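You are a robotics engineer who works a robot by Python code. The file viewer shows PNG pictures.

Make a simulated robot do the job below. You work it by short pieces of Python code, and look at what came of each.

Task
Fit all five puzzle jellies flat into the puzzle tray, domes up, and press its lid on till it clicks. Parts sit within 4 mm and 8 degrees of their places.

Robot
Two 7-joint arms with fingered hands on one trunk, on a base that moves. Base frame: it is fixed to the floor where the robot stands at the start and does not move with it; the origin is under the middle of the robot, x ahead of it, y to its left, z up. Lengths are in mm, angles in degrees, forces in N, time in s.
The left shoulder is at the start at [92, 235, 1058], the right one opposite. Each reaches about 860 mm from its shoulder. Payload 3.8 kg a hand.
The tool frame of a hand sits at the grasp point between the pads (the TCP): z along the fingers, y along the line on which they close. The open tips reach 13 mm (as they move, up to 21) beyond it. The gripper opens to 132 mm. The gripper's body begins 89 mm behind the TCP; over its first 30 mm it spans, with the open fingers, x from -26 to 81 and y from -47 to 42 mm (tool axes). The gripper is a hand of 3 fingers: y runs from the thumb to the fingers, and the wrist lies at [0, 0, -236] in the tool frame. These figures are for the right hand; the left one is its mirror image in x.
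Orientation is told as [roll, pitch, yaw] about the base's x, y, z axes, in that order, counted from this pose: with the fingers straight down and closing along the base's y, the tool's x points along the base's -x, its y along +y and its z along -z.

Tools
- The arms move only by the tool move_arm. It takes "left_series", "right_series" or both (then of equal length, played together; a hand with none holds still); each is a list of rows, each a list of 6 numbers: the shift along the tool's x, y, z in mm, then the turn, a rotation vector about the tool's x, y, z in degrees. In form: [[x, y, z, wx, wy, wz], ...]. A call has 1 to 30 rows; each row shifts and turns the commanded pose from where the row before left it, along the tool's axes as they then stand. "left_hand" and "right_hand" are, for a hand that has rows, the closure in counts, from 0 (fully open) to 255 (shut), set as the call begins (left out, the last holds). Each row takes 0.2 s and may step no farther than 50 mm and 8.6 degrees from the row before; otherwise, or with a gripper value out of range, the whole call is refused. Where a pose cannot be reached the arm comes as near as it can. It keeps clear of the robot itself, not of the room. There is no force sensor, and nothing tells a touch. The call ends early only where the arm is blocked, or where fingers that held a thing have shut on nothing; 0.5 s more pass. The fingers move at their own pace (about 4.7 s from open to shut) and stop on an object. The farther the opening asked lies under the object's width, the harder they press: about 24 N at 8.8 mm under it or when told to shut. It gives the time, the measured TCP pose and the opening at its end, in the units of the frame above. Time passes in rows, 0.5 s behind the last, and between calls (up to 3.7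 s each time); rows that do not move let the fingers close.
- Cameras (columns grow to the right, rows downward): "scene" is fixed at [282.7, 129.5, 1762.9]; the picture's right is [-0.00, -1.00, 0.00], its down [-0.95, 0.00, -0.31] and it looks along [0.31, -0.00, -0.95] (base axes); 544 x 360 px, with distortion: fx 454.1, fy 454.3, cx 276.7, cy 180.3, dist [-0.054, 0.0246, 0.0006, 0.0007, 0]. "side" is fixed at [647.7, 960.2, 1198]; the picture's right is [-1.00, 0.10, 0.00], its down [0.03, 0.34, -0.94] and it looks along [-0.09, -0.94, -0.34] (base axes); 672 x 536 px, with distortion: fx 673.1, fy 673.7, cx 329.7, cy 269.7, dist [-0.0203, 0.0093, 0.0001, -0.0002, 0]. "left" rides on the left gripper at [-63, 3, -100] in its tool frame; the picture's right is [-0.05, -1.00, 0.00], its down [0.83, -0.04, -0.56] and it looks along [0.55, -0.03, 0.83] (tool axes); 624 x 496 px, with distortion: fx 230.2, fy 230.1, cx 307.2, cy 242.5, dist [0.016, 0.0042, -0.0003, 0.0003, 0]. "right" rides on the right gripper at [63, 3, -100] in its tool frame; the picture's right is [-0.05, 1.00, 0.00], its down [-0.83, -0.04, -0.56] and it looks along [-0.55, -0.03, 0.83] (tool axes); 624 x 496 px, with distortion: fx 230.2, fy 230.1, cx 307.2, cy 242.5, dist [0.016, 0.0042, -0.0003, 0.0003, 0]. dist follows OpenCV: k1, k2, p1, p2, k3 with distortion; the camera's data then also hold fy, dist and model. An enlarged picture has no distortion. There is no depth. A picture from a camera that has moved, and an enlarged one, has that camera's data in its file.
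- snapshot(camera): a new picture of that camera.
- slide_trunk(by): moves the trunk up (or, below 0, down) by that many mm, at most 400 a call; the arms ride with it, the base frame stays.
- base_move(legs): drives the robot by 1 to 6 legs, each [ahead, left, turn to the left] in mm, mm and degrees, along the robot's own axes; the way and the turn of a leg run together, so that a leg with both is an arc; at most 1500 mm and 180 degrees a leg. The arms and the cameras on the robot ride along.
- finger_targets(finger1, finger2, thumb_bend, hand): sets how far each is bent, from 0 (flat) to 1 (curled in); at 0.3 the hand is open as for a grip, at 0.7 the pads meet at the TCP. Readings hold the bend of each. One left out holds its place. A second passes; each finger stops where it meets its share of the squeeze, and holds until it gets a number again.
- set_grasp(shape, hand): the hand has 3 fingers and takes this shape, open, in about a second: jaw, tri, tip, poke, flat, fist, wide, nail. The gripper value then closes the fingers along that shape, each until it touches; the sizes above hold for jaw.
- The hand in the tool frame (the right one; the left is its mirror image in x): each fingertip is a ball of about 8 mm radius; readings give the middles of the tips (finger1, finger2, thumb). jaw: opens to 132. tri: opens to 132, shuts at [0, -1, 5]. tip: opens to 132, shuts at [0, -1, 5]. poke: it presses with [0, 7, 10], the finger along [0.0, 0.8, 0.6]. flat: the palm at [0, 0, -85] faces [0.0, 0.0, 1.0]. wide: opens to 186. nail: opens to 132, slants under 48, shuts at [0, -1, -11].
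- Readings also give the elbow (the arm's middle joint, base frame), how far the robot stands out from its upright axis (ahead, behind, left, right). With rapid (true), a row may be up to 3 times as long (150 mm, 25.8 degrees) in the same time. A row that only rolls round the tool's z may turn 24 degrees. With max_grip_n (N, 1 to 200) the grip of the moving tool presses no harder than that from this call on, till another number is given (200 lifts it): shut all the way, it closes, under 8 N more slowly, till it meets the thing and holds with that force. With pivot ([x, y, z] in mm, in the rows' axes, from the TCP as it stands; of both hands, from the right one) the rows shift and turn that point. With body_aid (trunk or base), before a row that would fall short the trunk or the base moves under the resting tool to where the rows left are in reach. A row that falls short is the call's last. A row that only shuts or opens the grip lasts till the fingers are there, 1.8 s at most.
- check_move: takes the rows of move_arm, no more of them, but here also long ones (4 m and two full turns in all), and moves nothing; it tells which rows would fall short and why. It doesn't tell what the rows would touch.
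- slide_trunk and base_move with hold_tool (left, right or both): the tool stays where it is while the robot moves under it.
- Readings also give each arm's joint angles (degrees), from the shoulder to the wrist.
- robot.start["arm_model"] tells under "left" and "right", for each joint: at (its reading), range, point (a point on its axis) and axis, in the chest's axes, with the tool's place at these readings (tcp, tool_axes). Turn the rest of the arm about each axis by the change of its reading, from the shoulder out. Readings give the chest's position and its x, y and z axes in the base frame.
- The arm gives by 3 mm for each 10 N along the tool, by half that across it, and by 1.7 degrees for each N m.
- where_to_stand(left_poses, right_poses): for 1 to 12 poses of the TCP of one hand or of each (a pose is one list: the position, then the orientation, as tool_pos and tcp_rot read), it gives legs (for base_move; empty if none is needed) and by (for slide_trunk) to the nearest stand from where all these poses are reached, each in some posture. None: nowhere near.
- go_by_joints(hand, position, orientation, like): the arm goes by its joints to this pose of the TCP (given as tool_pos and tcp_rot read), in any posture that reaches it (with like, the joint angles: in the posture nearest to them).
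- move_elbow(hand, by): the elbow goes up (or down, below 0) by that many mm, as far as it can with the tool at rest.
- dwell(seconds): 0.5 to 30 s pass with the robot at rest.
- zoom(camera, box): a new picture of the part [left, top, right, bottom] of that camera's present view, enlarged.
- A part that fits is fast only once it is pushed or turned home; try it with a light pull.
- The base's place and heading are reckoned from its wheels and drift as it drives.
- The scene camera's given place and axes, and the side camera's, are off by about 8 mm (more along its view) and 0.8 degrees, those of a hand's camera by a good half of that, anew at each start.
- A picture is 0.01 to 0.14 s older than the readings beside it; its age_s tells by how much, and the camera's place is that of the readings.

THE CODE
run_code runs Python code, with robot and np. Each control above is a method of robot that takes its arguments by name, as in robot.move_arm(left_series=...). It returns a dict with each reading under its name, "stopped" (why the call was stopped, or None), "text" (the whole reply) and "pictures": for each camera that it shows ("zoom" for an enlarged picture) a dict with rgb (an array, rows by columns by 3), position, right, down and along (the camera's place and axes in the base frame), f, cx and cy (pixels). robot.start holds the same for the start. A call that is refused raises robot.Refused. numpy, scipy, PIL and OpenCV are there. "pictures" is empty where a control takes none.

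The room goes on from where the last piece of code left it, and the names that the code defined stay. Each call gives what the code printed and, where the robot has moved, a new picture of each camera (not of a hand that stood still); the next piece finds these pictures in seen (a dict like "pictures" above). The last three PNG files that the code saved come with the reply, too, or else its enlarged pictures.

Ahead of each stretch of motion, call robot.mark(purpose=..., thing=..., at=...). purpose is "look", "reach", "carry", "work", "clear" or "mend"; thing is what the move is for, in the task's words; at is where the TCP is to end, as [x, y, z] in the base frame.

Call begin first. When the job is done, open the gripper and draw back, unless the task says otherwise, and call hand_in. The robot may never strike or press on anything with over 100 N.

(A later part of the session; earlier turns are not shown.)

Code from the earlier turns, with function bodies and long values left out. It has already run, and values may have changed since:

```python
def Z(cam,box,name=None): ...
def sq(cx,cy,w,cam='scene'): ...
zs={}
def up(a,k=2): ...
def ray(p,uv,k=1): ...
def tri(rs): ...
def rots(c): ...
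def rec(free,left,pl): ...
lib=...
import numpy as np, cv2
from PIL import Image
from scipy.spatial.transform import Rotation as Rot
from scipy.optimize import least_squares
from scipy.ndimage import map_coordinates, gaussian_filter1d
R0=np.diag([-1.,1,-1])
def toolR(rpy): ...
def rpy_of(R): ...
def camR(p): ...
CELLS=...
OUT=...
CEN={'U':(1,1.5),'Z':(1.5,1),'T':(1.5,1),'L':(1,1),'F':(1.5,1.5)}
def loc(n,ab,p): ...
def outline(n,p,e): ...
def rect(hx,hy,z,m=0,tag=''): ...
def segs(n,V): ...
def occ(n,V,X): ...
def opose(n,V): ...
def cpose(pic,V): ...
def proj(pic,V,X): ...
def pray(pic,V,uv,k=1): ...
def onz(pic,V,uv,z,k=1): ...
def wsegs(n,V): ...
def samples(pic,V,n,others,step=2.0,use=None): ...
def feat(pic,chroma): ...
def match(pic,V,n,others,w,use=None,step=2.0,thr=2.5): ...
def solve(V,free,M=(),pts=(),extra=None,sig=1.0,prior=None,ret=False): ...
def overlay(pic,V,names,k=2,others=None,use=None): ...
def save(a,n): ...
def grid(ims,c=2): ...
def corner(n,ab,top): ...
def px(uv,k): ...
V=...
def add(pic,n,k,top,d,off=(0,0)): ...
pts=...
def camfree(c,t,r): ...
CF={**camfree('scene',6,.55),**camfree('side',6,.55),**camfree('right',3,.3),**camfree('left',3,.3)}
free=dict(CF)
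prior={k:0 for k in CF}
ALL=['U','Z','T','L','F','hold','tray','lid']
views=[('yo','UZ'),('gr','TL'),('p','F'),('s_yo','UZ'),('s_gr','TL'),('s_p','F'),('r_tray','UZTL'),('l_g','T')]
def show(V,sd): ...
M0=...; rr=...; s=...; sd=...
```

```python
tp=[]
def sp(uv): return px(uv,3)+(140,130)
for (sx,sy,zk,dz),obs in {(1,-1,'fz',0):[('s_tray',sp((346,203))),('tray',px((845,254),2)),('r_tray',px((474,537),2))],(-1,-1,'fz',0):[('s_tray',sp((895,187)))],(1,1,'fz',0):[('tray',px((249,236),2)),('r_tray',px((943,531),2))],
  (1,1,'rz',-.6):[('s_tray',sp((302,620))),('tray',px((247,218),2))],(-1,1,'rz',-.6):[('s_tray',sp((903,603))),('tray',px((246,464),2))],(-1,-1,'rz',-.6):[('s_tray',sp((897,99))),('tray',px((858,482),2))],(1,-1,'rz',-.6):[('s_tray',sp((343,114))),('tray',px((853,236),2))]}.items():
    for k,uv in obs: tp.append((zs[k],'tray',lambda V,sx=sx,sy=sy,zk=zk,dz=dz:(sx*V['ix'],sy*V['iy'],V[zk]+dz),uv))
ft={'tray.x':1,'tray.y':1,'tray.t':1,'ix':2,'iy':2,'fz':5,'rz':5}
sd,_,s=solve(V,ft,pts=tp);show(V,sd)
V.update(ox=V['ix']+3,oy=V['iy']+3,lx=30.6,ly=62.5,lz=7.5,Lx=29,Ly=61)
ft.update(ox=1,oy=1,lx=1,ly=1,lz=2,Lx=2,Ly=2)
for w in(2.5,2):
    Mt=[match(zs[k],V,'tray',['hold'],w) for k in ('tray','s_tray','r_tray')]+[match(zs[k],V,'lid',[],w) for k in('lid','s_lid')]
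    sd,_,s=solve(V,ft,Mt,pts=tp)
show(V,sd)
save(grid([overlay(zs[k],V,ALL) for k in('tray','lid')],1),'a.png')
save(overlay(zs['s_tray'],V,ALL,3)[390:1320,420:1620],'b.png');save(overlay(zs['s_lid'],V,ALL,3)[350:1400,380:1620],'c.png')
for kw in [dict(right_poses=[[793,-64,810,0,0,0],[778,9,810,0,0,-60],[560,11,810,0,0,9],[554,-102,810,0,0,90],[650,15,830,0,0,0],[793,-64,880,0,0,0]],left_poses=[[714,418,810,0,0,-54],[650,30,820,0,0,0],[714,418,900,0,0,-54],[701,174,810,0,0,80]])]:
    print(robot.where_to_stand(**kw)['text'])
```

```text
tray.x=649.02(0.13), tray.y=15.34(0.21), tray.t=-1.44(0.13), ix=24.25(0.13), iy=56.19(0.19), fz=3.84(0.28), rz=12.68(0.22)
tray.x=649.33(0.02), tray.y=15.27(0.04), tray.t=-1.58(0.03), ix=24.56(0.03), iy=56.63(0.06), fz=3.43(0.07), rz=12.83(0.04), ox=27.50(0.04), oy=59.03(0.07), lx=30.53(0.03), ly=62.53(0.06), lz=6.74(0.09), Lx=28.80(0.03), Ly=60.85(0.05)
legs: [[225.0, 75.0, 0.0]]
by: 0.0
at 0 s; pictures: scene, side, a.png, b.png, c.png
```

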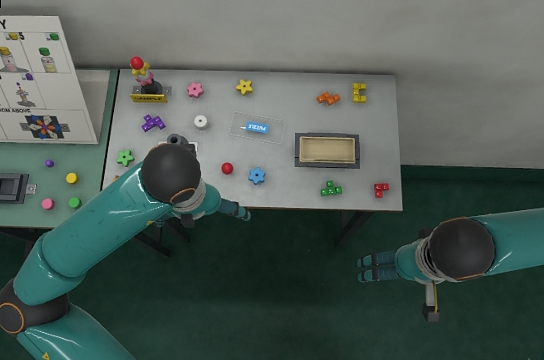

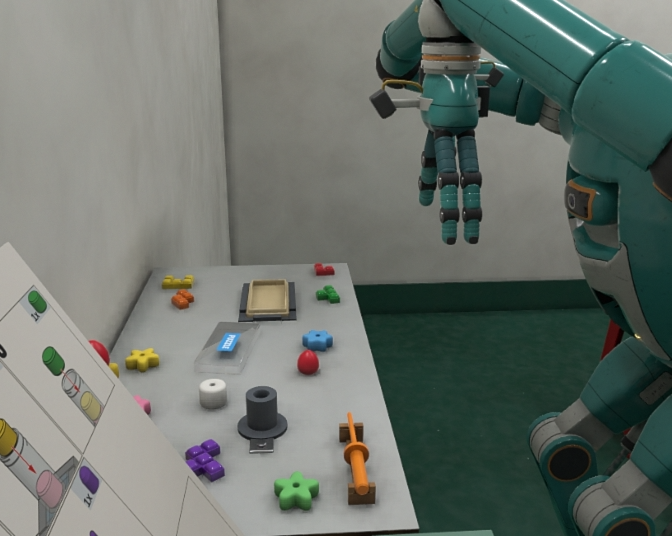

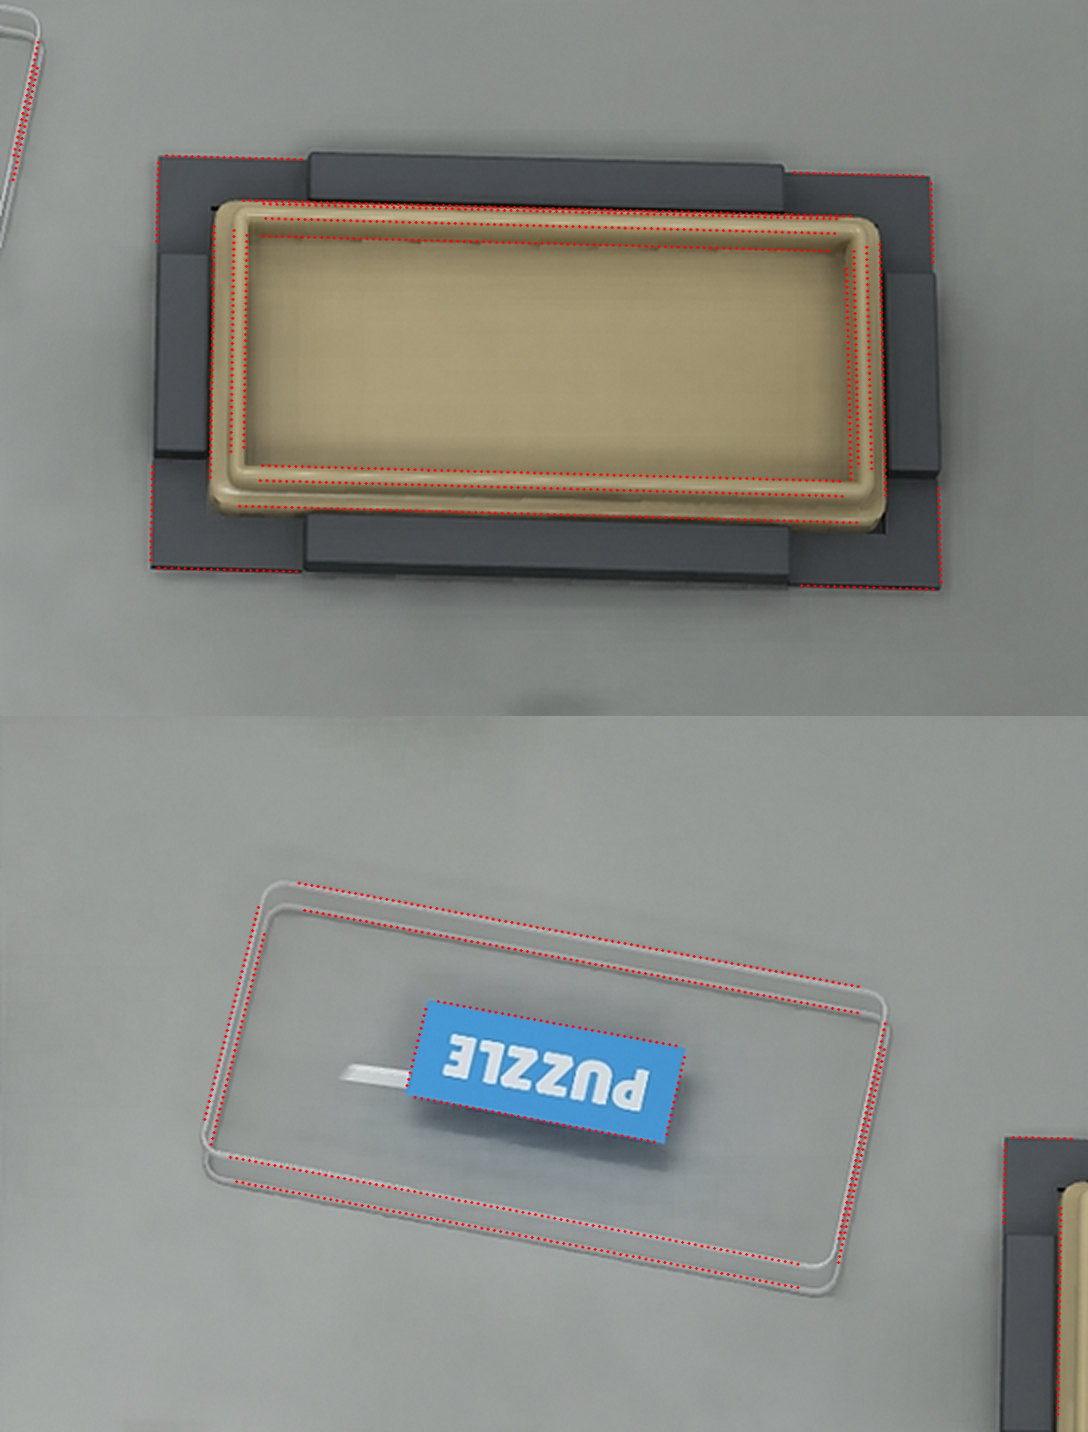

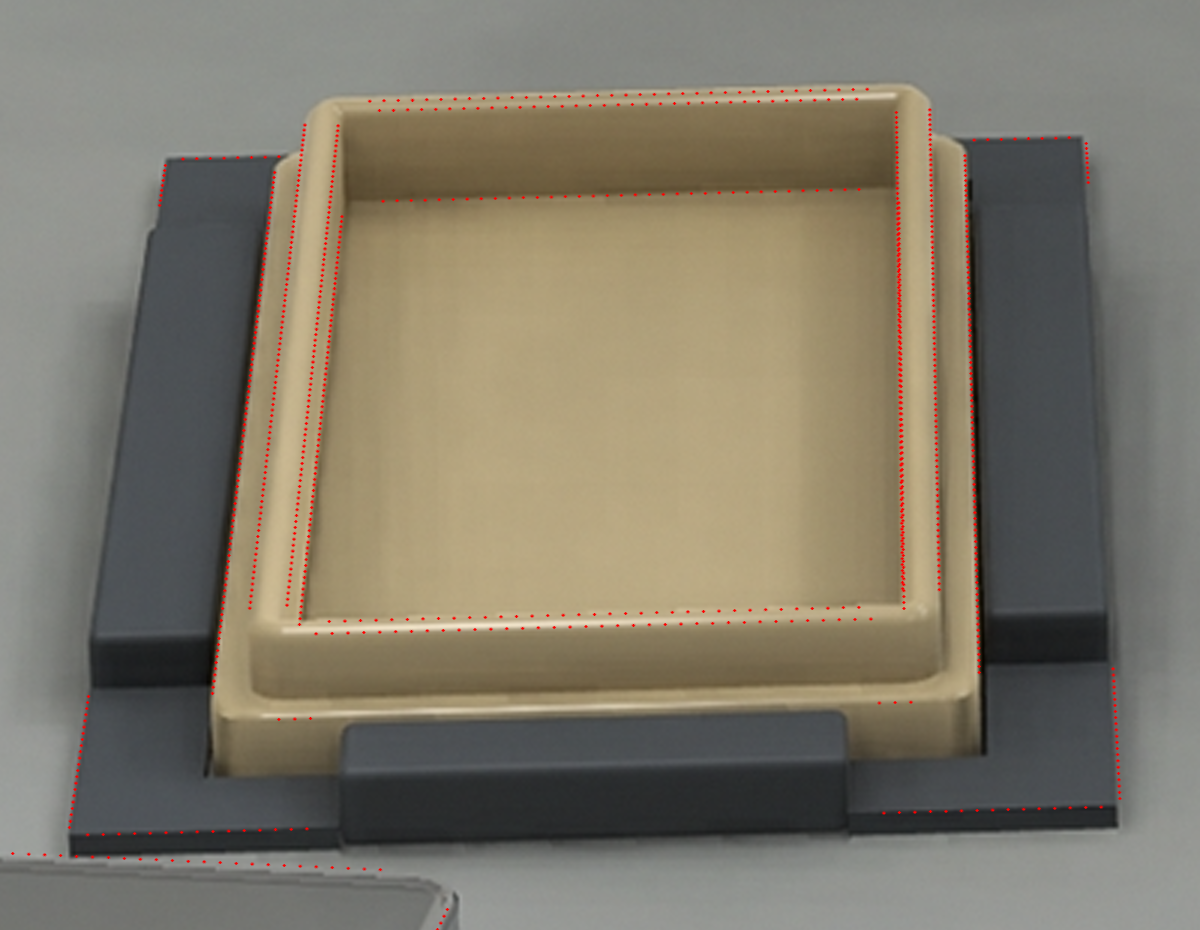

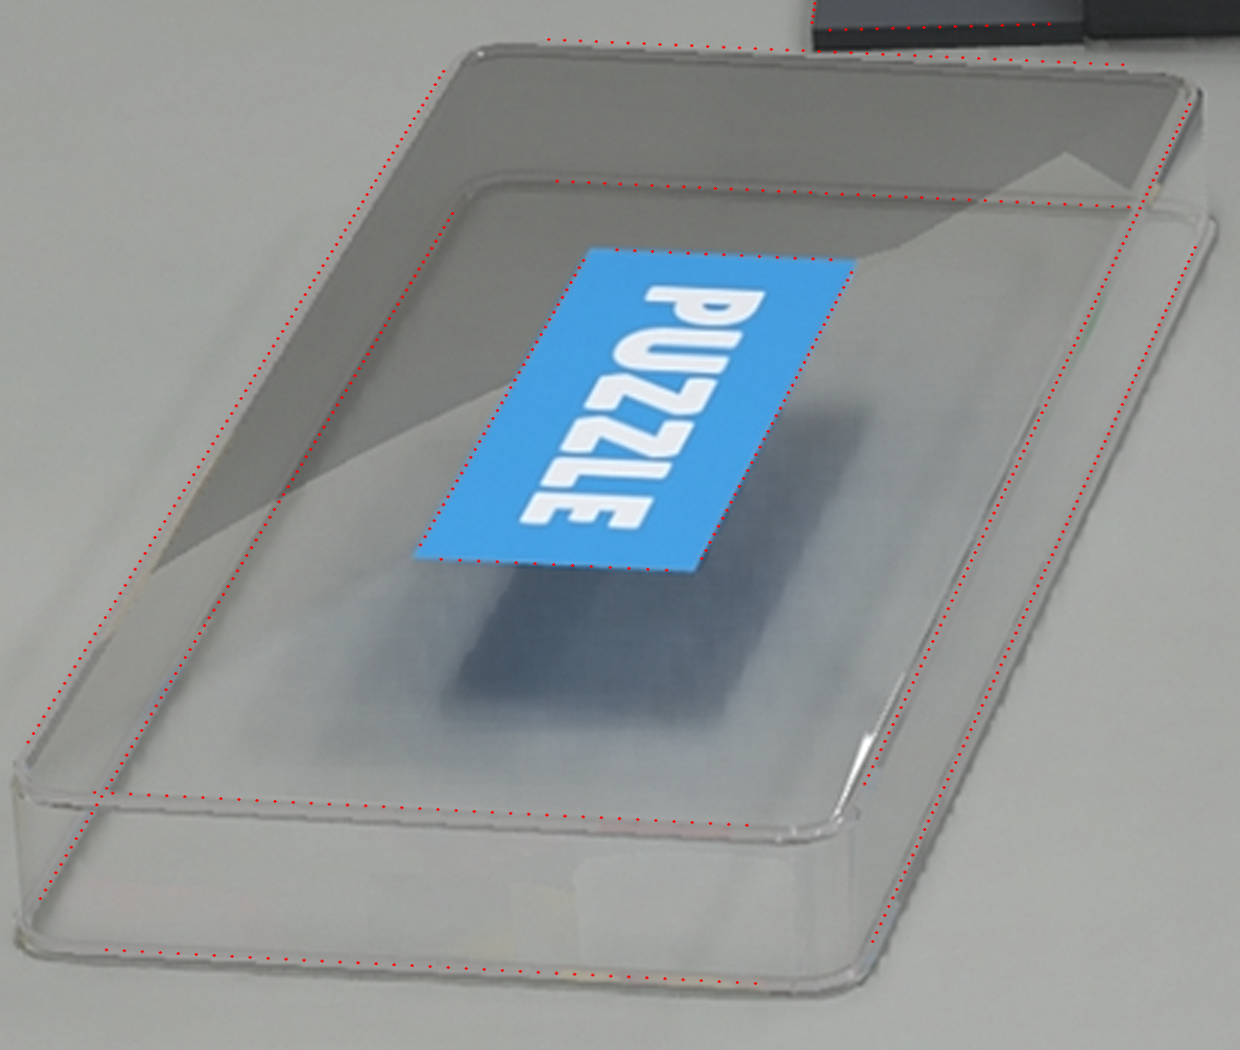

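```python
V.update(ix=24.5,iy=56.5,fz=3.2,rz=13,ox=27.5,oy=59.5,lx=30.5,ly=62.5,lz=7,Lx=29.1,Ly=61.1)
st={k:v for k,v in robot.start.items()}
def rows_to(p0,R0_,p1,R1,n=1):
    out=[];rv=Rot.from_matrix(R0_.T@R1).as_rotvec(degrees=True)/n;R=R0_
    for i in range(n):
        out.append([*(R.T@(np.array(p1,float)-p0)/n),*rv]);R=R@Rot.from_rotvec(rv,degrees=True).as_matrix()
    return out
def chk(hand,poses,off=(0,0,0)):
    p=np.array(st[hand+'_tool_pos']);R=toolR(st[hand+'_tcp_rot']);rows=[]
    for q in poses:
        p1=np.array(q[:3],float)-off;R1=toolR([0,0,q[3]]);rows+=rows_to(p,R,p1,R1);p,R=p1,R1
    return robot.check_move(**{hand+'_series':[[float(x) for x in r] for r in rows]})['text']
for off in [(150,0,0),(180,0,0)]:
    print(off)
    print('A',chk('right',[(793,-64,860,87),(793,-64,810,87),(650,55,860,88),(780,9,850,76),(780,9,808,76),(650,7,850,133),(560,11,808,99),(642,-17,850,88),(554,-102,850,-42),(554,-102,808,-42),(657,-25,850,-137),(657,-25,820,-137)],off))
    print('B',chk('right',[(793,-64,860,-93),(793,-64,810,-93),(650,55,860,-92),(780,9,850,-104),(780,9,808,-104),(650,7,850,-47),(554,-102,850,-42),(554,-102,808,-42),(657,-25,850,-137),(657,-25,820,-137)],off))
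    print('L',chk('left',[(714,418,950,-99),(714,418,808,-99),(714,418,900,-99),(655,31,880,-47),(655,31,820,-47),(701,174,900,-101),(701,174,810,-101),(650,15,820,-92)],off))
zs['wall']=Z('scene',sq(420,150,180));zs['s_wall']=Z('side',sq(260,270,300,'side'));zs['samp']=Z('scene',sq(150,90,120));zs['s_samp']=Z('side',sq(130,380,160,'side'));zs['r_samp']=Z('right',sq(565,360,116,'right'))
for k,v in zs.items(): v['cam']='side' if k.startswith('s_') else 'right' if k.startswith('r_') else 'left' if k.startswith('l_') else 'scene'
save(grid([zs['wall']['rgb'],zs['s_wall']['rgb'],zs['samp']['rgb'],zs['s_samp']['rgb'],zs['r_samp']['rgb']]),'a.png')
print(onz(zs['yo'],V,(544,97),V['z0'],2),onz(zs['gr'],V,(544,1338-716),V['z0'],2))
```

```text
(150, 0, 0)
A every row is in reach
right fingertips at the last pose, as now bent (base frame): [[566.0, -71.0, 814.0], [549.0, -88.0, 814.0], [456.0, 30.0, 815.0]]
B every row is in reach
right fingertips at the last pose, as now bent (base frame): [[566.0, -71.0, 814.0], [549.0, -87.0, 814.0], [456.0, 30.0, 815.0]]
L every row is in reach
left fingertips at the last pose, as now bent (base frame): [[574.0, 1.0, 815.0], [575.0, 25.0, 815.0], [425.0, 18.0, 816.0]]
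(180, 0, 0)
A every row is in reach
right fingertips at the last pose, as now bent (base frame): [[536.0, -71.0, 814.0], [519.0, -88.0, 814.0], [426.0, 30.0, 815.0]]
B every row is in reach
right fingertips at the last pose, as now bent (base frame): [[536.0, -71.0, 814.0], [519.0, -87.0, 814.0], [426.0, 30.0, 815.0]]
L every row is in reach
left fingertips at the last pose, as now bent (base frame): [[544.0, 1.0, 815.0], [545.0, 25.0, 815.0], [395.0, 18.0, 816.0]]
[846.39 -29.72 795.85] [512.63 -43.78 795.85]
at 0 s; pictures: scene, side, a.png
```

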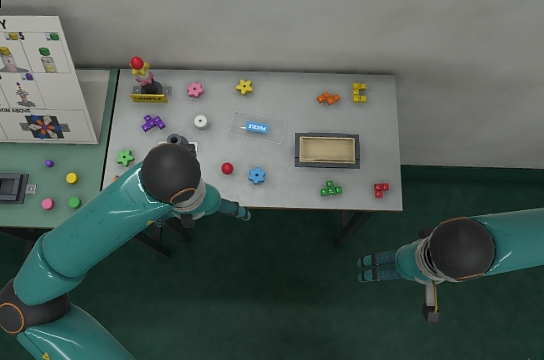

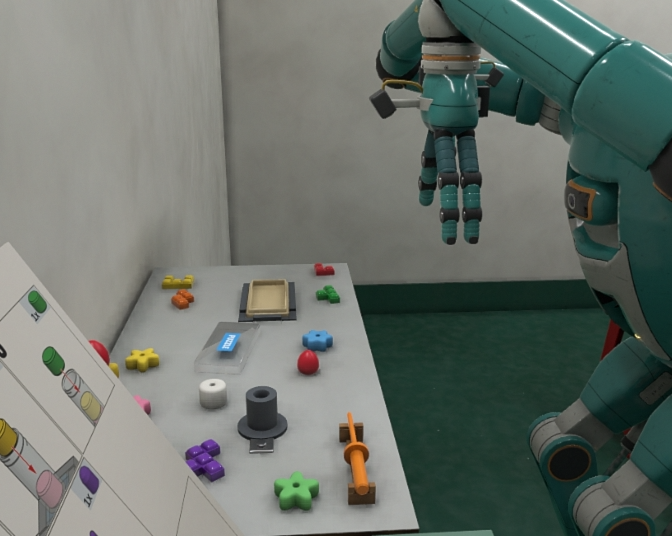

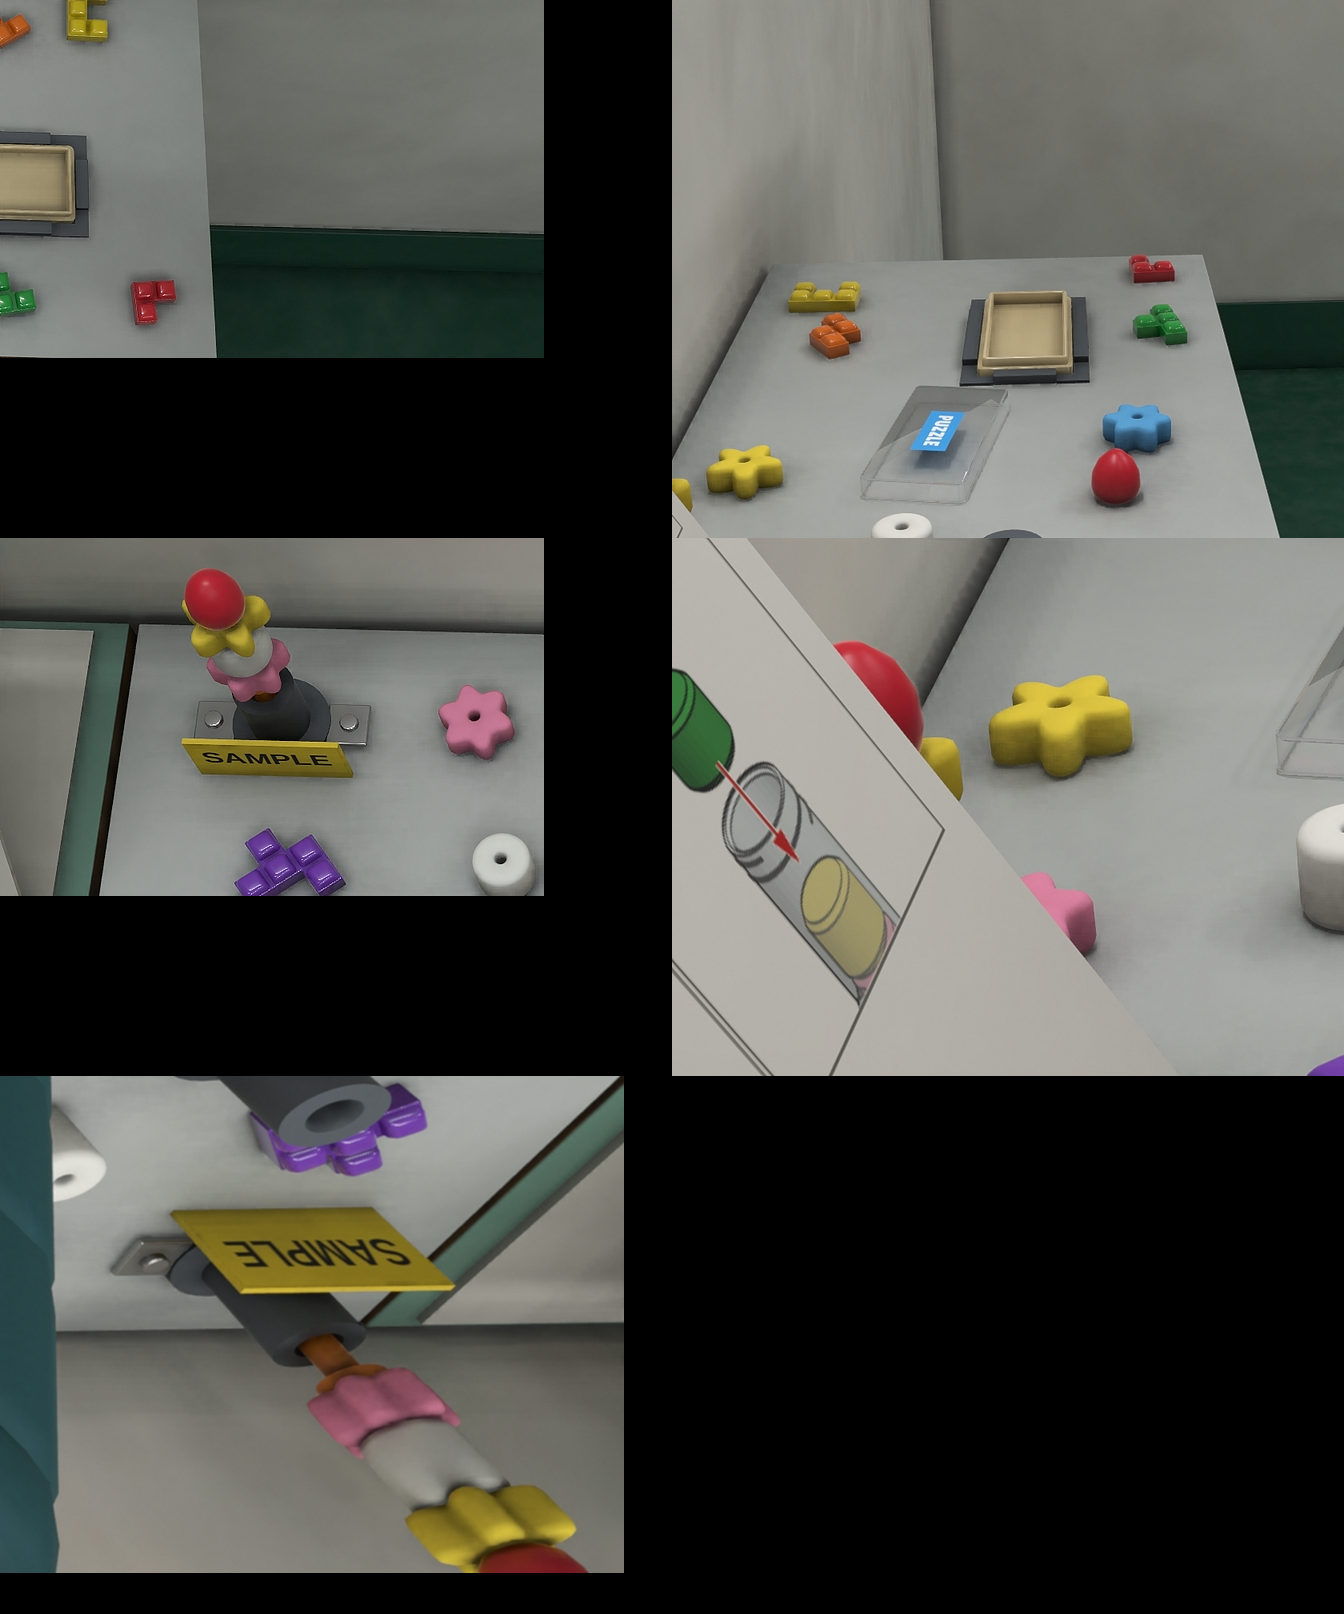

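```python
print('skirting foot',onz(zs['wall'],V,(300,265),0),onz(zs['wall'],V,(520,271),0))
b=onz(zs['s_wall'],V,(1290-672,369),0);print('back wall',b)
o,d=pray(zs['s_wall'],V,(940-672,200));print('corner',o+d*(b[1]-20-o[1])/d[1])
print('tower top ball',tri([pray(zs['samp'],V,(214,598)),pray(zs['s_samp'],V,(868-672,705-538))]))
print('sign',onz(zs['p'],V,(315,114),V['z0'],2),onz(zs['p'],V,(718,123),V['z0'],2),tri([pray(zs['p'],V,(262,30),2),pray(zs['r_samp'],V,(453,1287-1076))]))
print('holder top',tri([pray(zs['p'],V,(800,570),2),pray(zs['r_samp'],V,(335,1113-1076))]))
zs['s_hand']=Z('side',[340,0,560,250]);zs['s_hand']['cam']='side'
p=zs['s_hand'];im=up(p['rgb'],2).copy()
T=np.array(st['left_tool_pos'])
for dz in range(0,300,20):
    for dx in(-60,-40,0,40,60,80):
        u=proj(p,V,T+(dx,0,dz));cv2.circle(im,(int(u[0]*2),int(u[1]*2)),2,(255,0,0),-1)
for f in st['left_fingertips']:
    X=T+R0@f;u=proj(p,V,X);r=8*p['f']/np.linalg.norm(X-p['position']);cv2.circle(im,(int(u[0]*2+.5),int(u[1]*2+.5)),int(2*r),(255,255,0),1)
save(im,'a.png')
sc=dict(robot.start['pictures']['scene'],cam='scene');sdp=dict(robot.start['pictures']['side'],cam='side')
print('board top corner',tri([pray(sc,V,(59,16)),pray(sdp,V,(8,243))]))
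```

```text
skirting foot [ 834.85 -495.16    0.  ] [ 826.6  -793.95    0.  ]
back wall [  145.88 -1683.13     0.  ]
corner [  804.24 -1703.13   358.17]
tower top ball (array([673.05, 435.85, 894.52]), [np.float64(125.83145571059394), np.float64(125.83145571059411)])
sign [771.67 467.06 795.85] [769.76 387.35 795.85] (array([772.56, 466.72, 829.73]), [np.float64(0.40550664342875986), np.float64(0.4055066434284904)])
holder top (array([658.5 , 355.25, 835.01]), [np.float64(0.5047482515002153), np.float64(0.5047482515003897)])
board top corner (array([ 813.91,  526.81, 1056.69]), [np.float64(2.326880535444963), np.float64(2.3268805354452455)])
at 0 s; pictures: a.png
```

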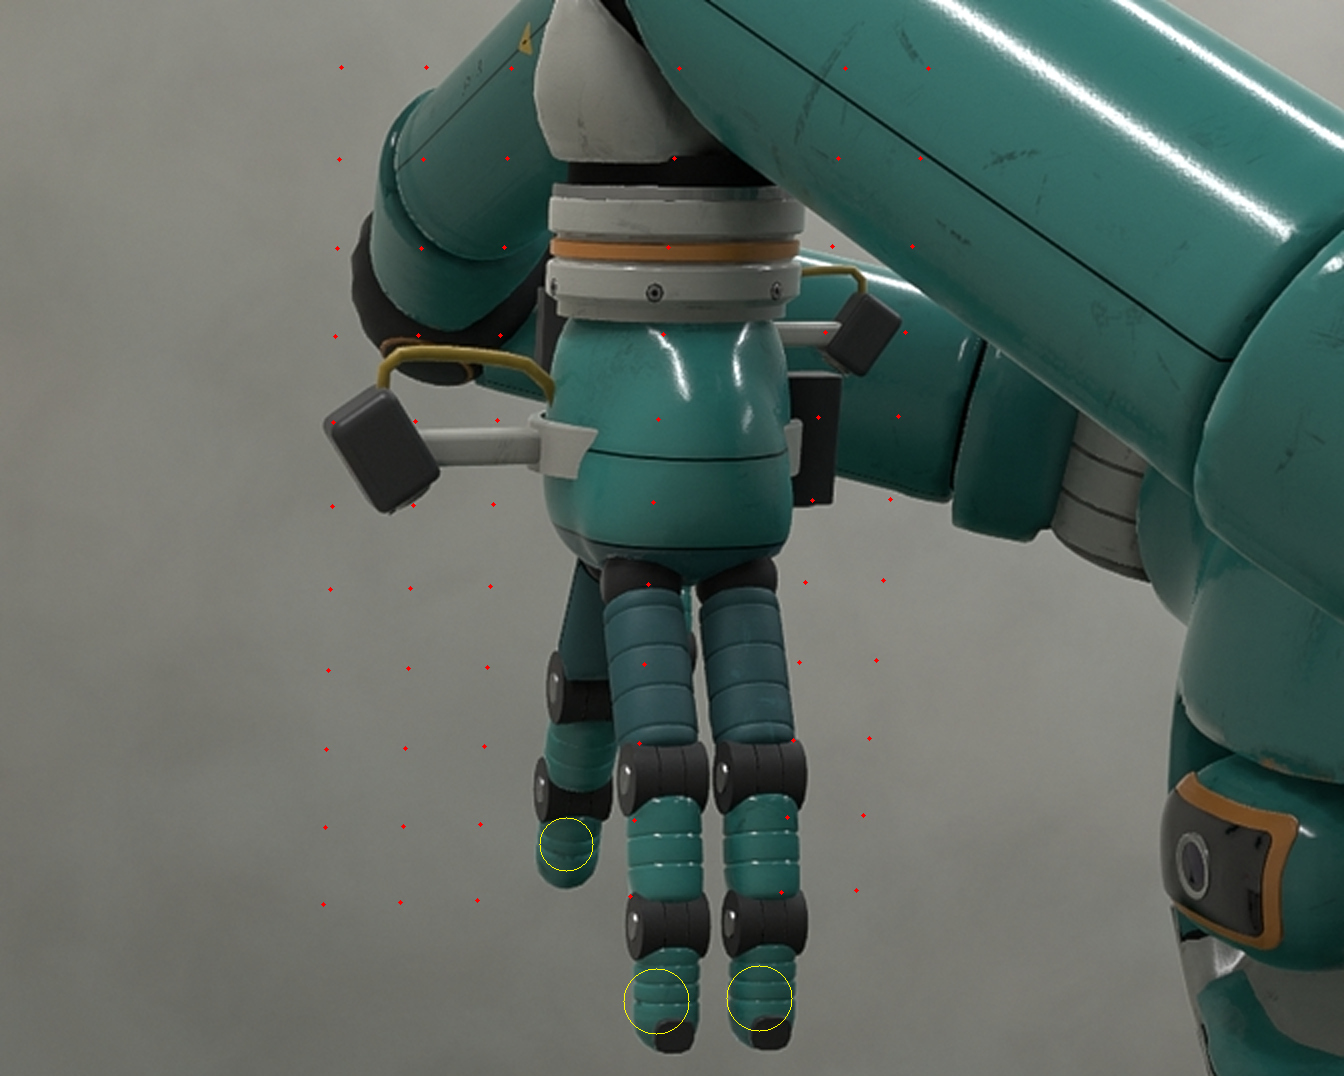

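```python
lib2=r'''
SZ={'scene':(544,360),'side':(672,536),'left':(624,496),'right':(624,496)}
def snap(cam): return dict(robot.snapshot(camera=cam)['pictures'][cam],cam=cam)
def dproj(pic,V,X):
    u=proj(pic,V,X);c=np.array([pic['cx'],pic['cy']]);n=(u-c)/pic['f'];r2=(n**2).sum(-1,keepdims=True);d=pic['dist']
    return c+n*(1+d[0]*r2+d[1]*r2**2)*pic['f']
def zat(cam,X,size,base=None):
    b=base or snap(cam);u=dproj(b,V,np.array(X,float));W,H=SZ[cam]
    dep=(np.array(X)-b['position'])@b['along'];w=min(max(size*b['f']/dep,W/6),W);h=w*H/W
    l=int(np.clip(u[0]-w/2,0,W-w));t=int(np.clip(u[1]-h/2,0,H-h))
    return dict(robot.zoom(camera=cam,box=[l,t,l+int(w),t+int(h)])['pictures']['zoom'],cam=cam)
RB=[7.9,7.9,8.8]
def tool(hand,s=None):
    s=s or st;return toolR(s[hand+'_tcp_rot']),np.array(s[hand+'_tool_pos'],float)
def tips(hand,s=None):
    s=s or st;R,p=tool(hand,s);return np.array(s[hand+'_fingertips'])@R.T+p
def teal(pic):
    a=cv2.GaussianBlur(pic['rgb'].astype(np.float32),(0,0),0.8);r,g,b=a[...,0],a[...,1],a[...,2]
    return (g-r>0.22*g)&(b>0.78*g)&(b<1.35*g)&(g>22)
def ballmatch(pic,V,hand,s,i,wmm=2.5,amax=70):
    Rt,p=tool(hand,s);C=tips(hand,s)[i];R,o=cpose(pic,V);d=C-o;D=np.linalg.norm(d);d/=D;r=RB[i]
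    e1=Rt[:,2]-d*(d@Rt[:,2]);e1/=np.linalg.norm(e1);e2=np.cross(d,e1)
    a=np.radians(np.arange(-amax-15,amax+16,10));n=np.cos(a)[:,None]*e1+np.sin(a)[:,None]*e2
    n=n*np.sqrt(1-(r/D)**2)-d*r/D
    nail=Rt@np.array([0,.8 if i<2 else -.8,.6]);n=n[(n@nail)<0.72]
    ss=np.arange(-wmm,wmm+.01,0.05);Q=proj(pic,V,C+n[:,None]*(r+ss)[None,:,None]);H,W=pic['rgb'].shape[:2]
    ok=((Q>1)&(Q<[W-2,H-2])).all((1,2));Q=Q[ok]
    if len(Q)==0: return None
    f=feat(pic,1);pr=np.stack([map_coordinates(f[...,c],[Q[...,1],Q[...,0]],order=1) for c in range(4)],-1)
    g=np.linalg.norm(gaussian_filter1d(pr,4,axis=1,order=1),axis=2);j=g.argmax(1)
    return dict(pic=pic,C=C,r=r,q=Q[np.arange(len(j)),j])
def ballres(B,W,raw=False):
    out=[]
    for b in B:
        pic=b['pic'];R,o=cpose(pic,W);q=b['q'];d=np.c_[(q-[pic['cx'],pic['cy']])/pic['f'],np.ones(len(q))]@R.T;d/=np.linalg.norm(d,axis=1)[:,None]
        C=b['C']
        if b.get('grp'): C=C+np.array([W.get(b['grp']+'.'+k,0) for k in 'abc'])
        e=np.linalg.norm(np.cross(C-o,d),axis=1)-b['r']
        out.append(e if raw else np.sign(e)*np.sqrt(np.log1p((e/0.8)**2))*2.5/np.sqrt(len(e)))
    return out if raw else np.concatenate(out)
def drawballs(im,pic,V,hand,s=None,k=1,B=()):
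    R,o=cpose(pic,V)
    for C,r in zip(tips(hand,s),RB):
        d=C-o;D=np.linalg.norm(d);d/=D;e1=np.cross(d,[.3,.5,.8]);e1/=np.linalg.norm(e1);e2=np.cross(d,e1);a=np.linspace(0,6.283,50)[:,None]
        u=proj(pic,V,C+r*((np.cos(a)*e1+np.sin(a)*e2)*np.sqrt(1-(r/D)**2)-d*r/D))
        cv2.polylines(im,[(((u+.5)*k-.5)*8).astype(np.int32)],True,(255,255,0),1,cv2.LINE_AA,3)
    for b in B:
        if b['pic'] is pic:
            for u in b['q']: cv2.circle(im,(int((u[0]+.5)*k),int((u[1]+.5)*k)),2,(255,0,255),-1)
    return im
'''
open('lib2.py','w').write(lib2);exec(lib2)
st0=dict(st)
zs['l_th']=zat('left',tips('left')[2],40);zs['l_f']=zat('left',tips('left')[:2].mean(0),40)
free.update({'tray.x':1,'tray.y':1,'tray.t':1})
for w in (6,2):
    B0=[ballmatch(zs['s_fing'],V,'left',st0,i,w) for i in range(3)]+[ballmatch(zs['r_th'],V,'right',st0,2,w),ballmatch(zs['r_f'],V,'right',st0,0,w),ballmatch(zs['l_th'],V,'left',st0,2,w),ballmatch(zs['l_f'],V,'left',st0,0,w)]
    sd,rr,s=solve(V,free,M0+Mt[:3],pts=pts,prior=prior,extra=lambda W:ballres(B0,W))
show(V,sd);print([round(float(np.median(abs(r))),2) for r in ballres(B0,V,True)])
save(grid([drawballs(zs[k]['rgb'].copy(),zs[k],V,h,st0,1,B0) for k,h in[('s_fing','left'),('sc_rf','right'),('r_th','right'),('r_f','right'),('l_th','left'),('l_f','left')]],3),'a.png')
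```

```text
scene.a=1.39(1.62), scene.b=-1.18(1.65), scene.c=1.26(0.75), scene.u=-0.75(0.09), scene.v=-0.07(0.09), scene.w=-0.20(0.07), side.a=-0.31(1.15), side.b=1.37(0.52), side.c=-1.03(0.71), side.u=-0.19(0.03), side.v=0.02(0.07), side.w=-0.01(0.03), right.a=0.48(0.49), right.b=1.69(0.39), right.c=-6.53(0.53), right.u=0.18(0.05), right.v=0.18(0.07), right.w=0.01(0.07), left.a=2.00(0.65), left.b=-3.19(0.58), left.c=-5.65(0.77), left.u=0.02(0.17), left.v=0.09(0.15), left.w=0.56(0.11), U.x=793.08(0.43), U.y=-65.50(0.57), U.t=-2.88(0.20), Z.x=778.36(0.38), Z.y=7.55(0.55), Z.t=30.63(0.22), T.x=560.75(0.33), T.y=10.66(0.41), T.t=8.68(0.14), L.x=554.32(0.42), L.y=-102.62(0.42), L.t=3.13(0.25), F.x=714.57(0.50), F.y=417.02(0.58), F.t=36.24(0.14), hold.x=649.53(0.34), hold.y=14.15(0.46), hold.t=-1.70(0.09), lid.x=701.88(0.32), lid.y=172.90(0.51), lid.t=-11.47(0.18), p=16.00(0.01), e=0.66(0.02), h=8.01(0.04), z0=799.63(0.40), px=41.26(0.06), py=73.13(0.08), pz=1.48(0.08), Lz=11.98(0.11), Bx=10.01(0.04), By=24.98(0.10), tray.x=649.66(0.34), tray.y=14.20(0.45), tray.t=-1.67(0.08)
[0.99, 0.29, 0.42, 0.28, 0.54, 0.11, 0.85]
at 0 s; pictures: none, as the robot has not moved
```

View /workdir/runs/start0/a.png

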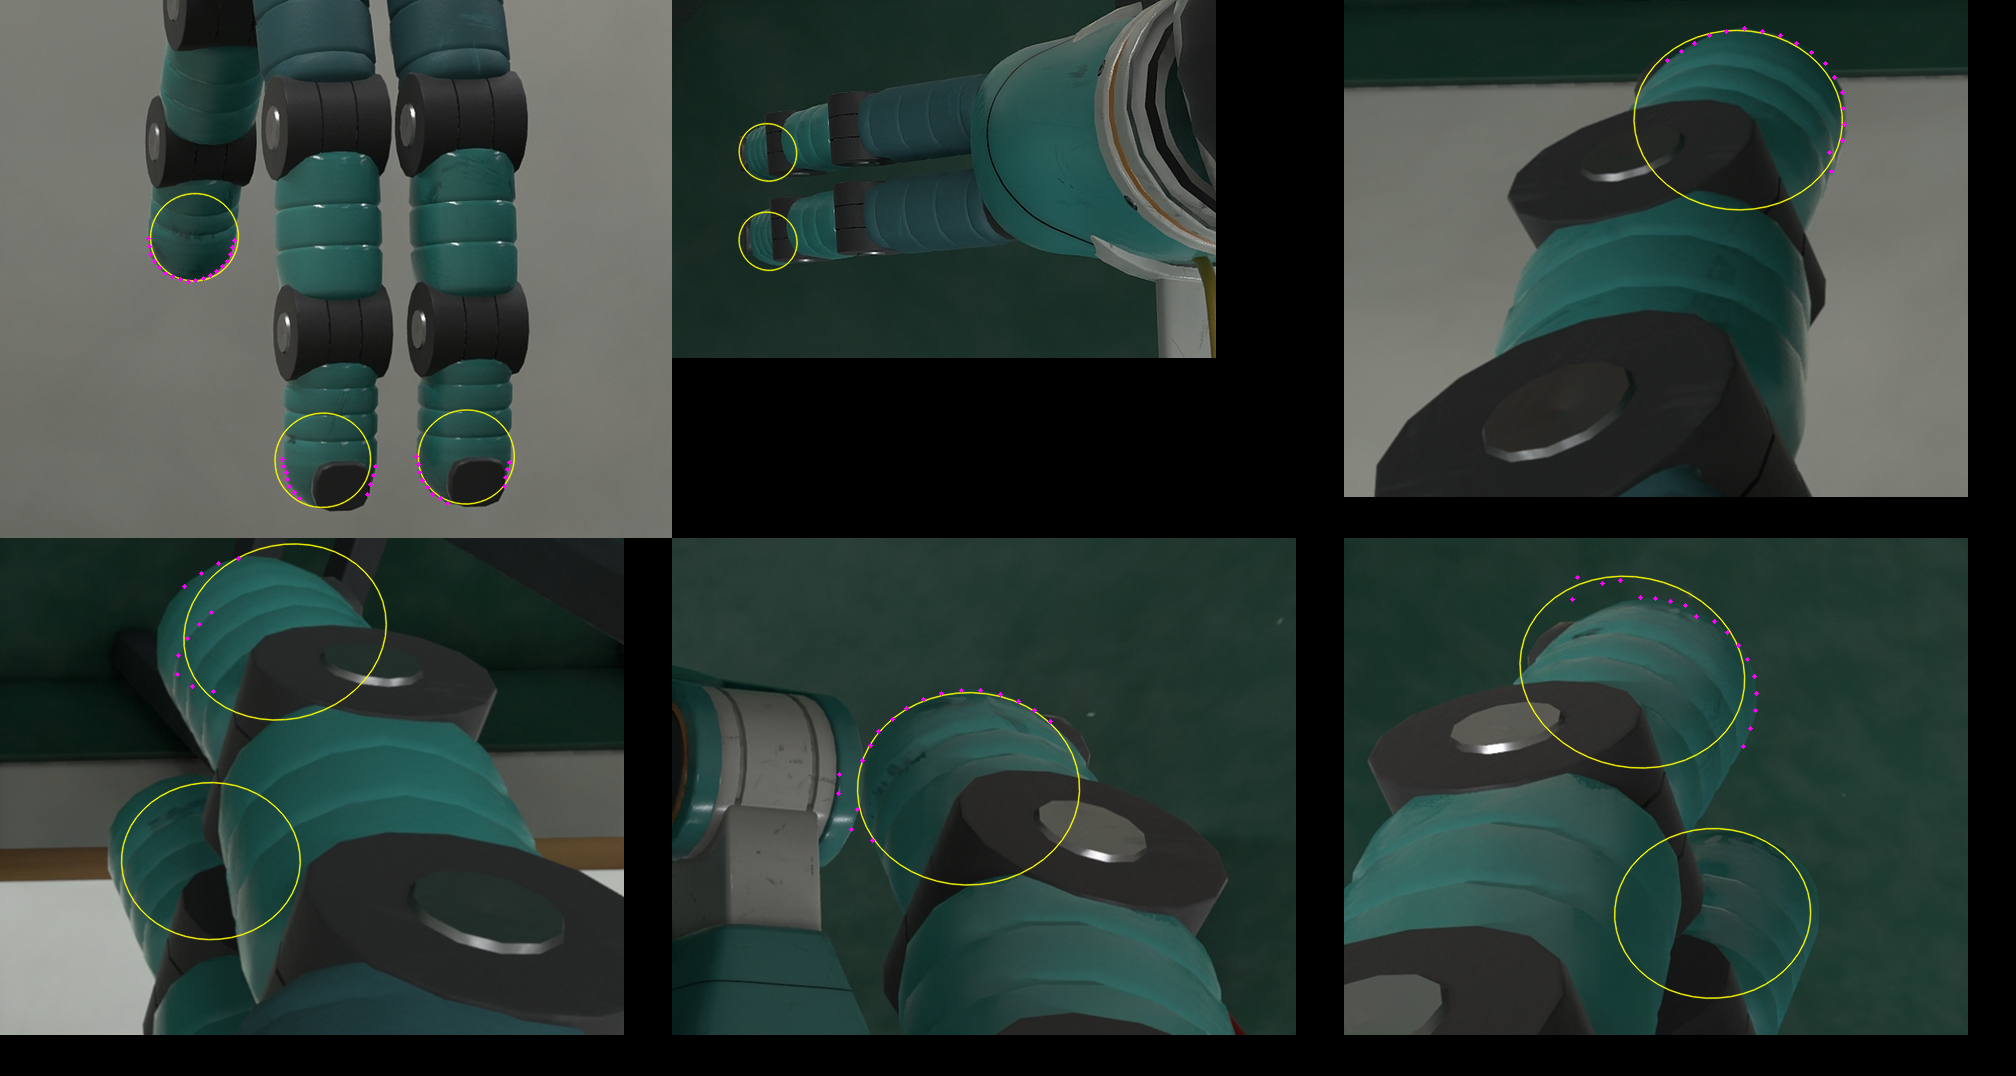

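```python
def upd(r,quiet=False):
    global st
    st={**st,**{k:v for k,v in r.items() if k!='pictures'}}
    if not quiet: print(r['text'])
    return r
robot.mark(purpose='reach',thing='purple puzzle jelly',at=[615,257,1000])
r=upd(robot.base_move(legs=[[160,0,0]]))
```

```text
t: 1.9
left_tool_pos: [608.7, 259.3, 999.9]
left_tcp_rot: [-0.1, 0.0, 0.2]
left_opening: 132.2
left_shape: jaw
left_bend: [0.3, 0.3, 0.3]
left_fingertips: [[-12.4, 73.7, 5.2], [12.2, 73.9, 5.3], [0.6, -74.8, 4.6]]
left_joint angles: [103.4, 78.0, -39.5, 109.7, -73.7, 115.2, -28.7]
left_elbow: [454.3, 477.4, 1101.2]
right_tool_pos: [515.8, -84.8, 1000.9]
right_tcp_rot: [0.1, 0.0, 0.2]
right_opening: 132.1
right_shape: jaw
right_bend: [0.3, 0.3, 0.3]
right_fingertips: [[12.2, 74.7, 5.4], [-12.1, 73.6, 4.4], [0.0, -74.5, 3.7]]
right_joint angles: [118.6, 54.9, -47.7, 122.0, 114.2, -109.8, 10.0]
right_elbow: [541.0, -361.9, 1125.3]
trunk travel left (down, up): [-357.0, 125.0]
robot x, y, heading: [158.8, -2.4, 0.1]
stands out: [542.0, 280.0, 551.0, 434.0]
chest position: [200.0, -0.2, 1056.1]
chest axes: [[0.8791, 0.0033, -0.4766], [-0.0037, 1.0, 0.0], [0.4766, 0.0018, 0.8791]]
at 2 s; pictures: scene, right, left, side
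```

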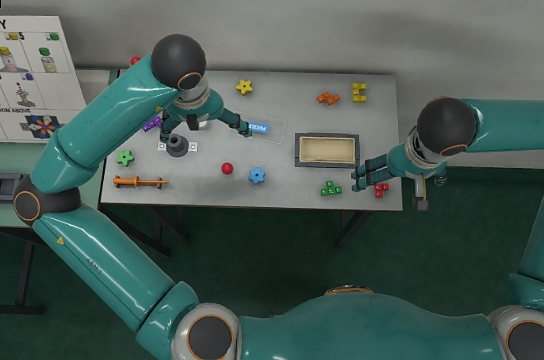

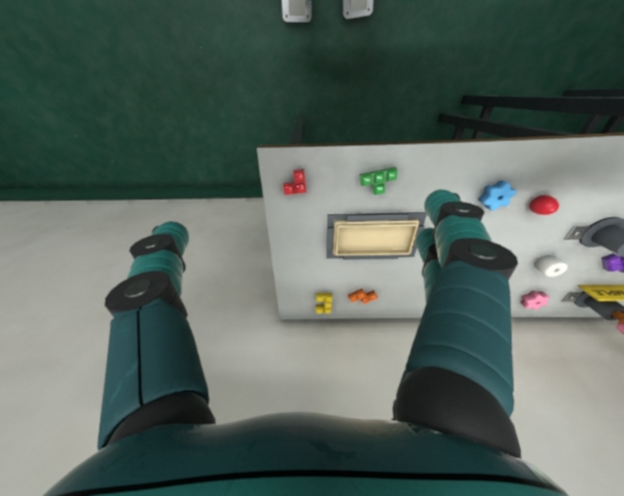

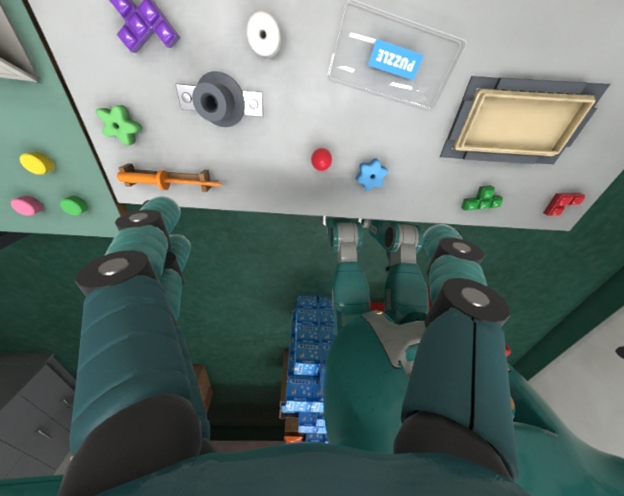

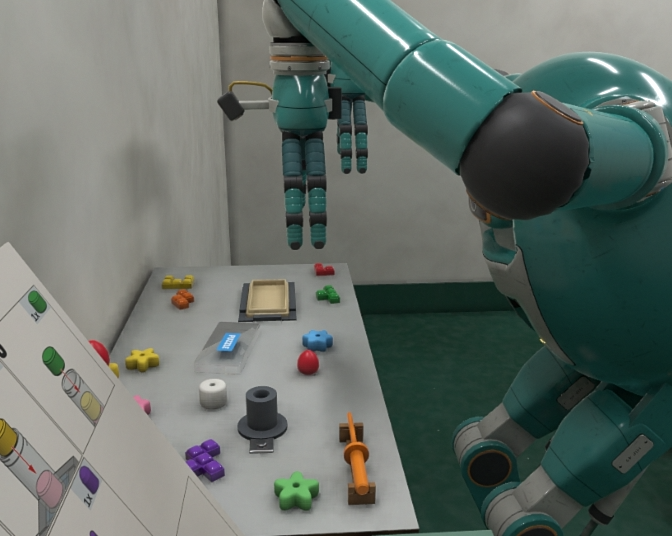

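```python
import time
def addmask(p,d=5):
    m=teal(p).astype(np.uint8);m=cv2.morphologyEx(m,cv2.MORPH_OPEN,np.ones((5,5),np.uint8))
    p['mask']=cv2.dilate(m,np.ones((2*d+1,2*d+1),np.uint8))>0;return p
G={}
def newgrp(t=.4,r=.08):
    g='g%d'%len(G);G[g]=(t,r);return g
def cen(n): return opose(n,V)[1]+(0,0,5)
SIZE={'tray':190,'lid':170}
def look(cam,objs,g=None,size=None):
    b=snap(cam);out={}
    for n in objs:
        p=addmask(zat(cam,cen(n),size or SIZE.get(n.split('@')[0],90),b));p['grp']=g;out[n]=p
    return out
def mm2px(p,n): return p['f']/np.linalg.norm(cen(n)-p['position'])
OCC=['tray','hold']
def matches(p,n,wmm,step=3.0):
    w=float(np.clip(wmm*mm2px(p,n),2,40))
    if n=='tray': ms=[match(p,V,'hold',OCC,w,step=step),match(p,V,'tray',OCC,min(w,1.0*mm2px(p,n)+1),step=2*step)] if wmm<1.2 else [match(p,V,'hold',OCC,w,step=step)]
    elif n.startswith('lid'): ms=[match(p,V,n,[],w,use=['lab'],step=step)]
    else: ms=[match(p,V,n,OCC,w,step=step)]
    return [m for m in ms if m]
def align(L,g,ws=(4,2,1,.6)):
    for w in ws:
        M=[m for n,p in L.items() for m in matches(p,n,w)]
        sd,rr,s=solve(V,camfree(g,3,.5),M,sig=max(1,w*2),prior={k:0 for k in camfree(g,1,1)})
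    print(g,[round(V[k],2) for k in sd],[round(float(np.median(abs(r))),2) for r in rr]);return M
gl0=newgrp(3,.3);gr0=newgrp(3,.3)
zs['l_g']['grp']=gl0;zs['r_tray']['grp']=gr0
gl=newgrp();gr=newgrp()
L1=look('left',['tray','lid','T','L','F'],gl);R1=look('right',['tray','T','L','U','Z'],gr)
t0=time.time()
MA=[m for m in M0+Mt[:3] if m['pic']['cam'] in('scene','side')]+align(L1,gl)+align(R1,gr)
st1=dict(st)
sl=zat('side',tips('left').mean(0),80);sr=zat('side',tips('right').mean(0),80)
BA=[dict(ballmatch(sl,V,'left',st1,i,4),grp=gl) for i in (0,1)]+[dict(ballmatch(sr,V,'right',st1,i,4),grp=gr) for i in (0,1)]
OBJ=['U','Z','T','L','F','hold','lid','tray']
def calib(pr=True):
    f={**camfree('scene',6,.6),**camfree('side',6,.6),**camfree('right',3,.35),**camfree('left',3,.35)}
    for c in('left','right'): f[c+'.c']=5
    used={m['pic'].get('grp') for m in MA}|{b.get('grp') for b in BA}
    for g,(t,r) in G.items():
        if g in used: f.update(camfree(g,t,r))
    pri={k:0 for k in f}
    for n in OBJ: f.update({n+'.x':100,n+'.y':100,n+'.t':30})
    f.update(z0=30,e=1,h=1,px=1,py=1,pz=1)
    sd,rr,s=solve(V,f,MA,prior=pri,extra=lambda W:ballres(BA,W))
    if pr:
        show(V,{k:v for k,v in sd.items() if k[0]!='g'});print({g:[round(V[g+'.'+k],2) for k in 'abcuvw'] for g in G if g in used})
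        print([round(float(np.median(abs(r))),2) for r in rr],[round(float(np.median(abs(r))),2) for r in ballres(BA,V,True)])
calib();print(time.time()-t0)
save(grid([overlay(L1['tray'],V,ALL,1),overlay(R1['tray'],V,ALL,1),drawballs(sl['rgb'].copy(),sl,V,'left',st1,1,BA),drawballs(sr['rgb'].copy(),sr,V,'right',st1,1,BA)]),'a.png')
print('tower top ball',tri([pray(zs['samp'],V,(214,598-538)),pray(zs['s_samp'],V,(868-672,705-538))]))
```

```text
g2 [1.05, 1.46, -0.88, -0.07, 0.27, -0.15] [0.3, 0.36, 0.23, 0.34, 0.27, 0.35]
g3 [0.9, 0.18, 0.51, -0.0, -0.09, -0.13] [0.26, 0.58, 0.36, 0.6, 0.26, 0.24]
scene.a=0.45(2.24), scene.b=-0.59(1.67), scene.c=0.08(0.81), scene.u=-0.80(0.09), scene.v=-0.07(0.09), scene.w=-0.15(0.10), side.a=0.54(1.58), side.b=1.56(0.57), side.c=-1.74(1.97), side.u=-0.18(0.02), side.v=0.07(0.10), side.w=-0.00(0.04), right.a=1.33(1.85), right.b=1.32(0.76), right.c=-7.93(0.56), right.u=0.08(0.10), right.v=0.10(0.12), right.w=0.15(0.12), left.a=-0.38(1.86), left.b=-3.36(0.53), left.c=-4.95(0.79), left.u=-0.24(0.11), left.v=0.02(0.10), left.w=0.71(0.12), U.x=791.24(0.67), U.y=-64.80(1.96), U.t=-2.93(0.21), Z.x=776.58(0.57), Z.y=8.29(1.94), Z.t=30.65(0.23), T.x=559.01(0.56), T.y=11.51(1.83), T.t=8.57(0.17), L.x=552.48(0.70), L.y=-101.79(1.84), L.t=3.02(0.22), F.x=713.20(0.64), F.y=417.89(1.91), F.t=36.06(0.15), hold.x=647.83(0.55), hold.y=14.93(1.87), hold.t=-1.75(0.12), lid.x=700.32(0.45), lid.y=173.75(1.89), lid.t=-11.60(0.18), tray.x=647.91(0.55), tray.y=14.95(1.87), tray.t=-1.72(0.11), z0=799.93(0.68), e=0.64(0.02), h=8.05(0.04), px=41.25(0.05), py=73.18(0.07), pz=1.48(0.08)
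{'g2': [-0.13, -0.06, 0.22, -0.02, 0.01, -0.03], 'g3': [0.13, 0.06, -0.21, 0.01, 0.0, -0.0]}
[0.23, 0.19, 0.26, 0.23, 0.2, 0.21, 0.24, 0.5, 0.28, 0.25, 0.17, 0.36, 0.05, 0.09, 0.64, 0.22, 0.22, 0.34, 0.12, 0.25, 0.18, 0.35, 0.17, 0.57, 0.31, 0.51, 0.31, 0.23] [0.74, 0.49, 0.47, 0.7]
7.1888978481292725
tower top ball (array([798.08, 424.  , 926.65]), [np.float64(0.4679966420889063), np.float64(0.4679966420889597)])
at 2 s; pictures: a.png
```

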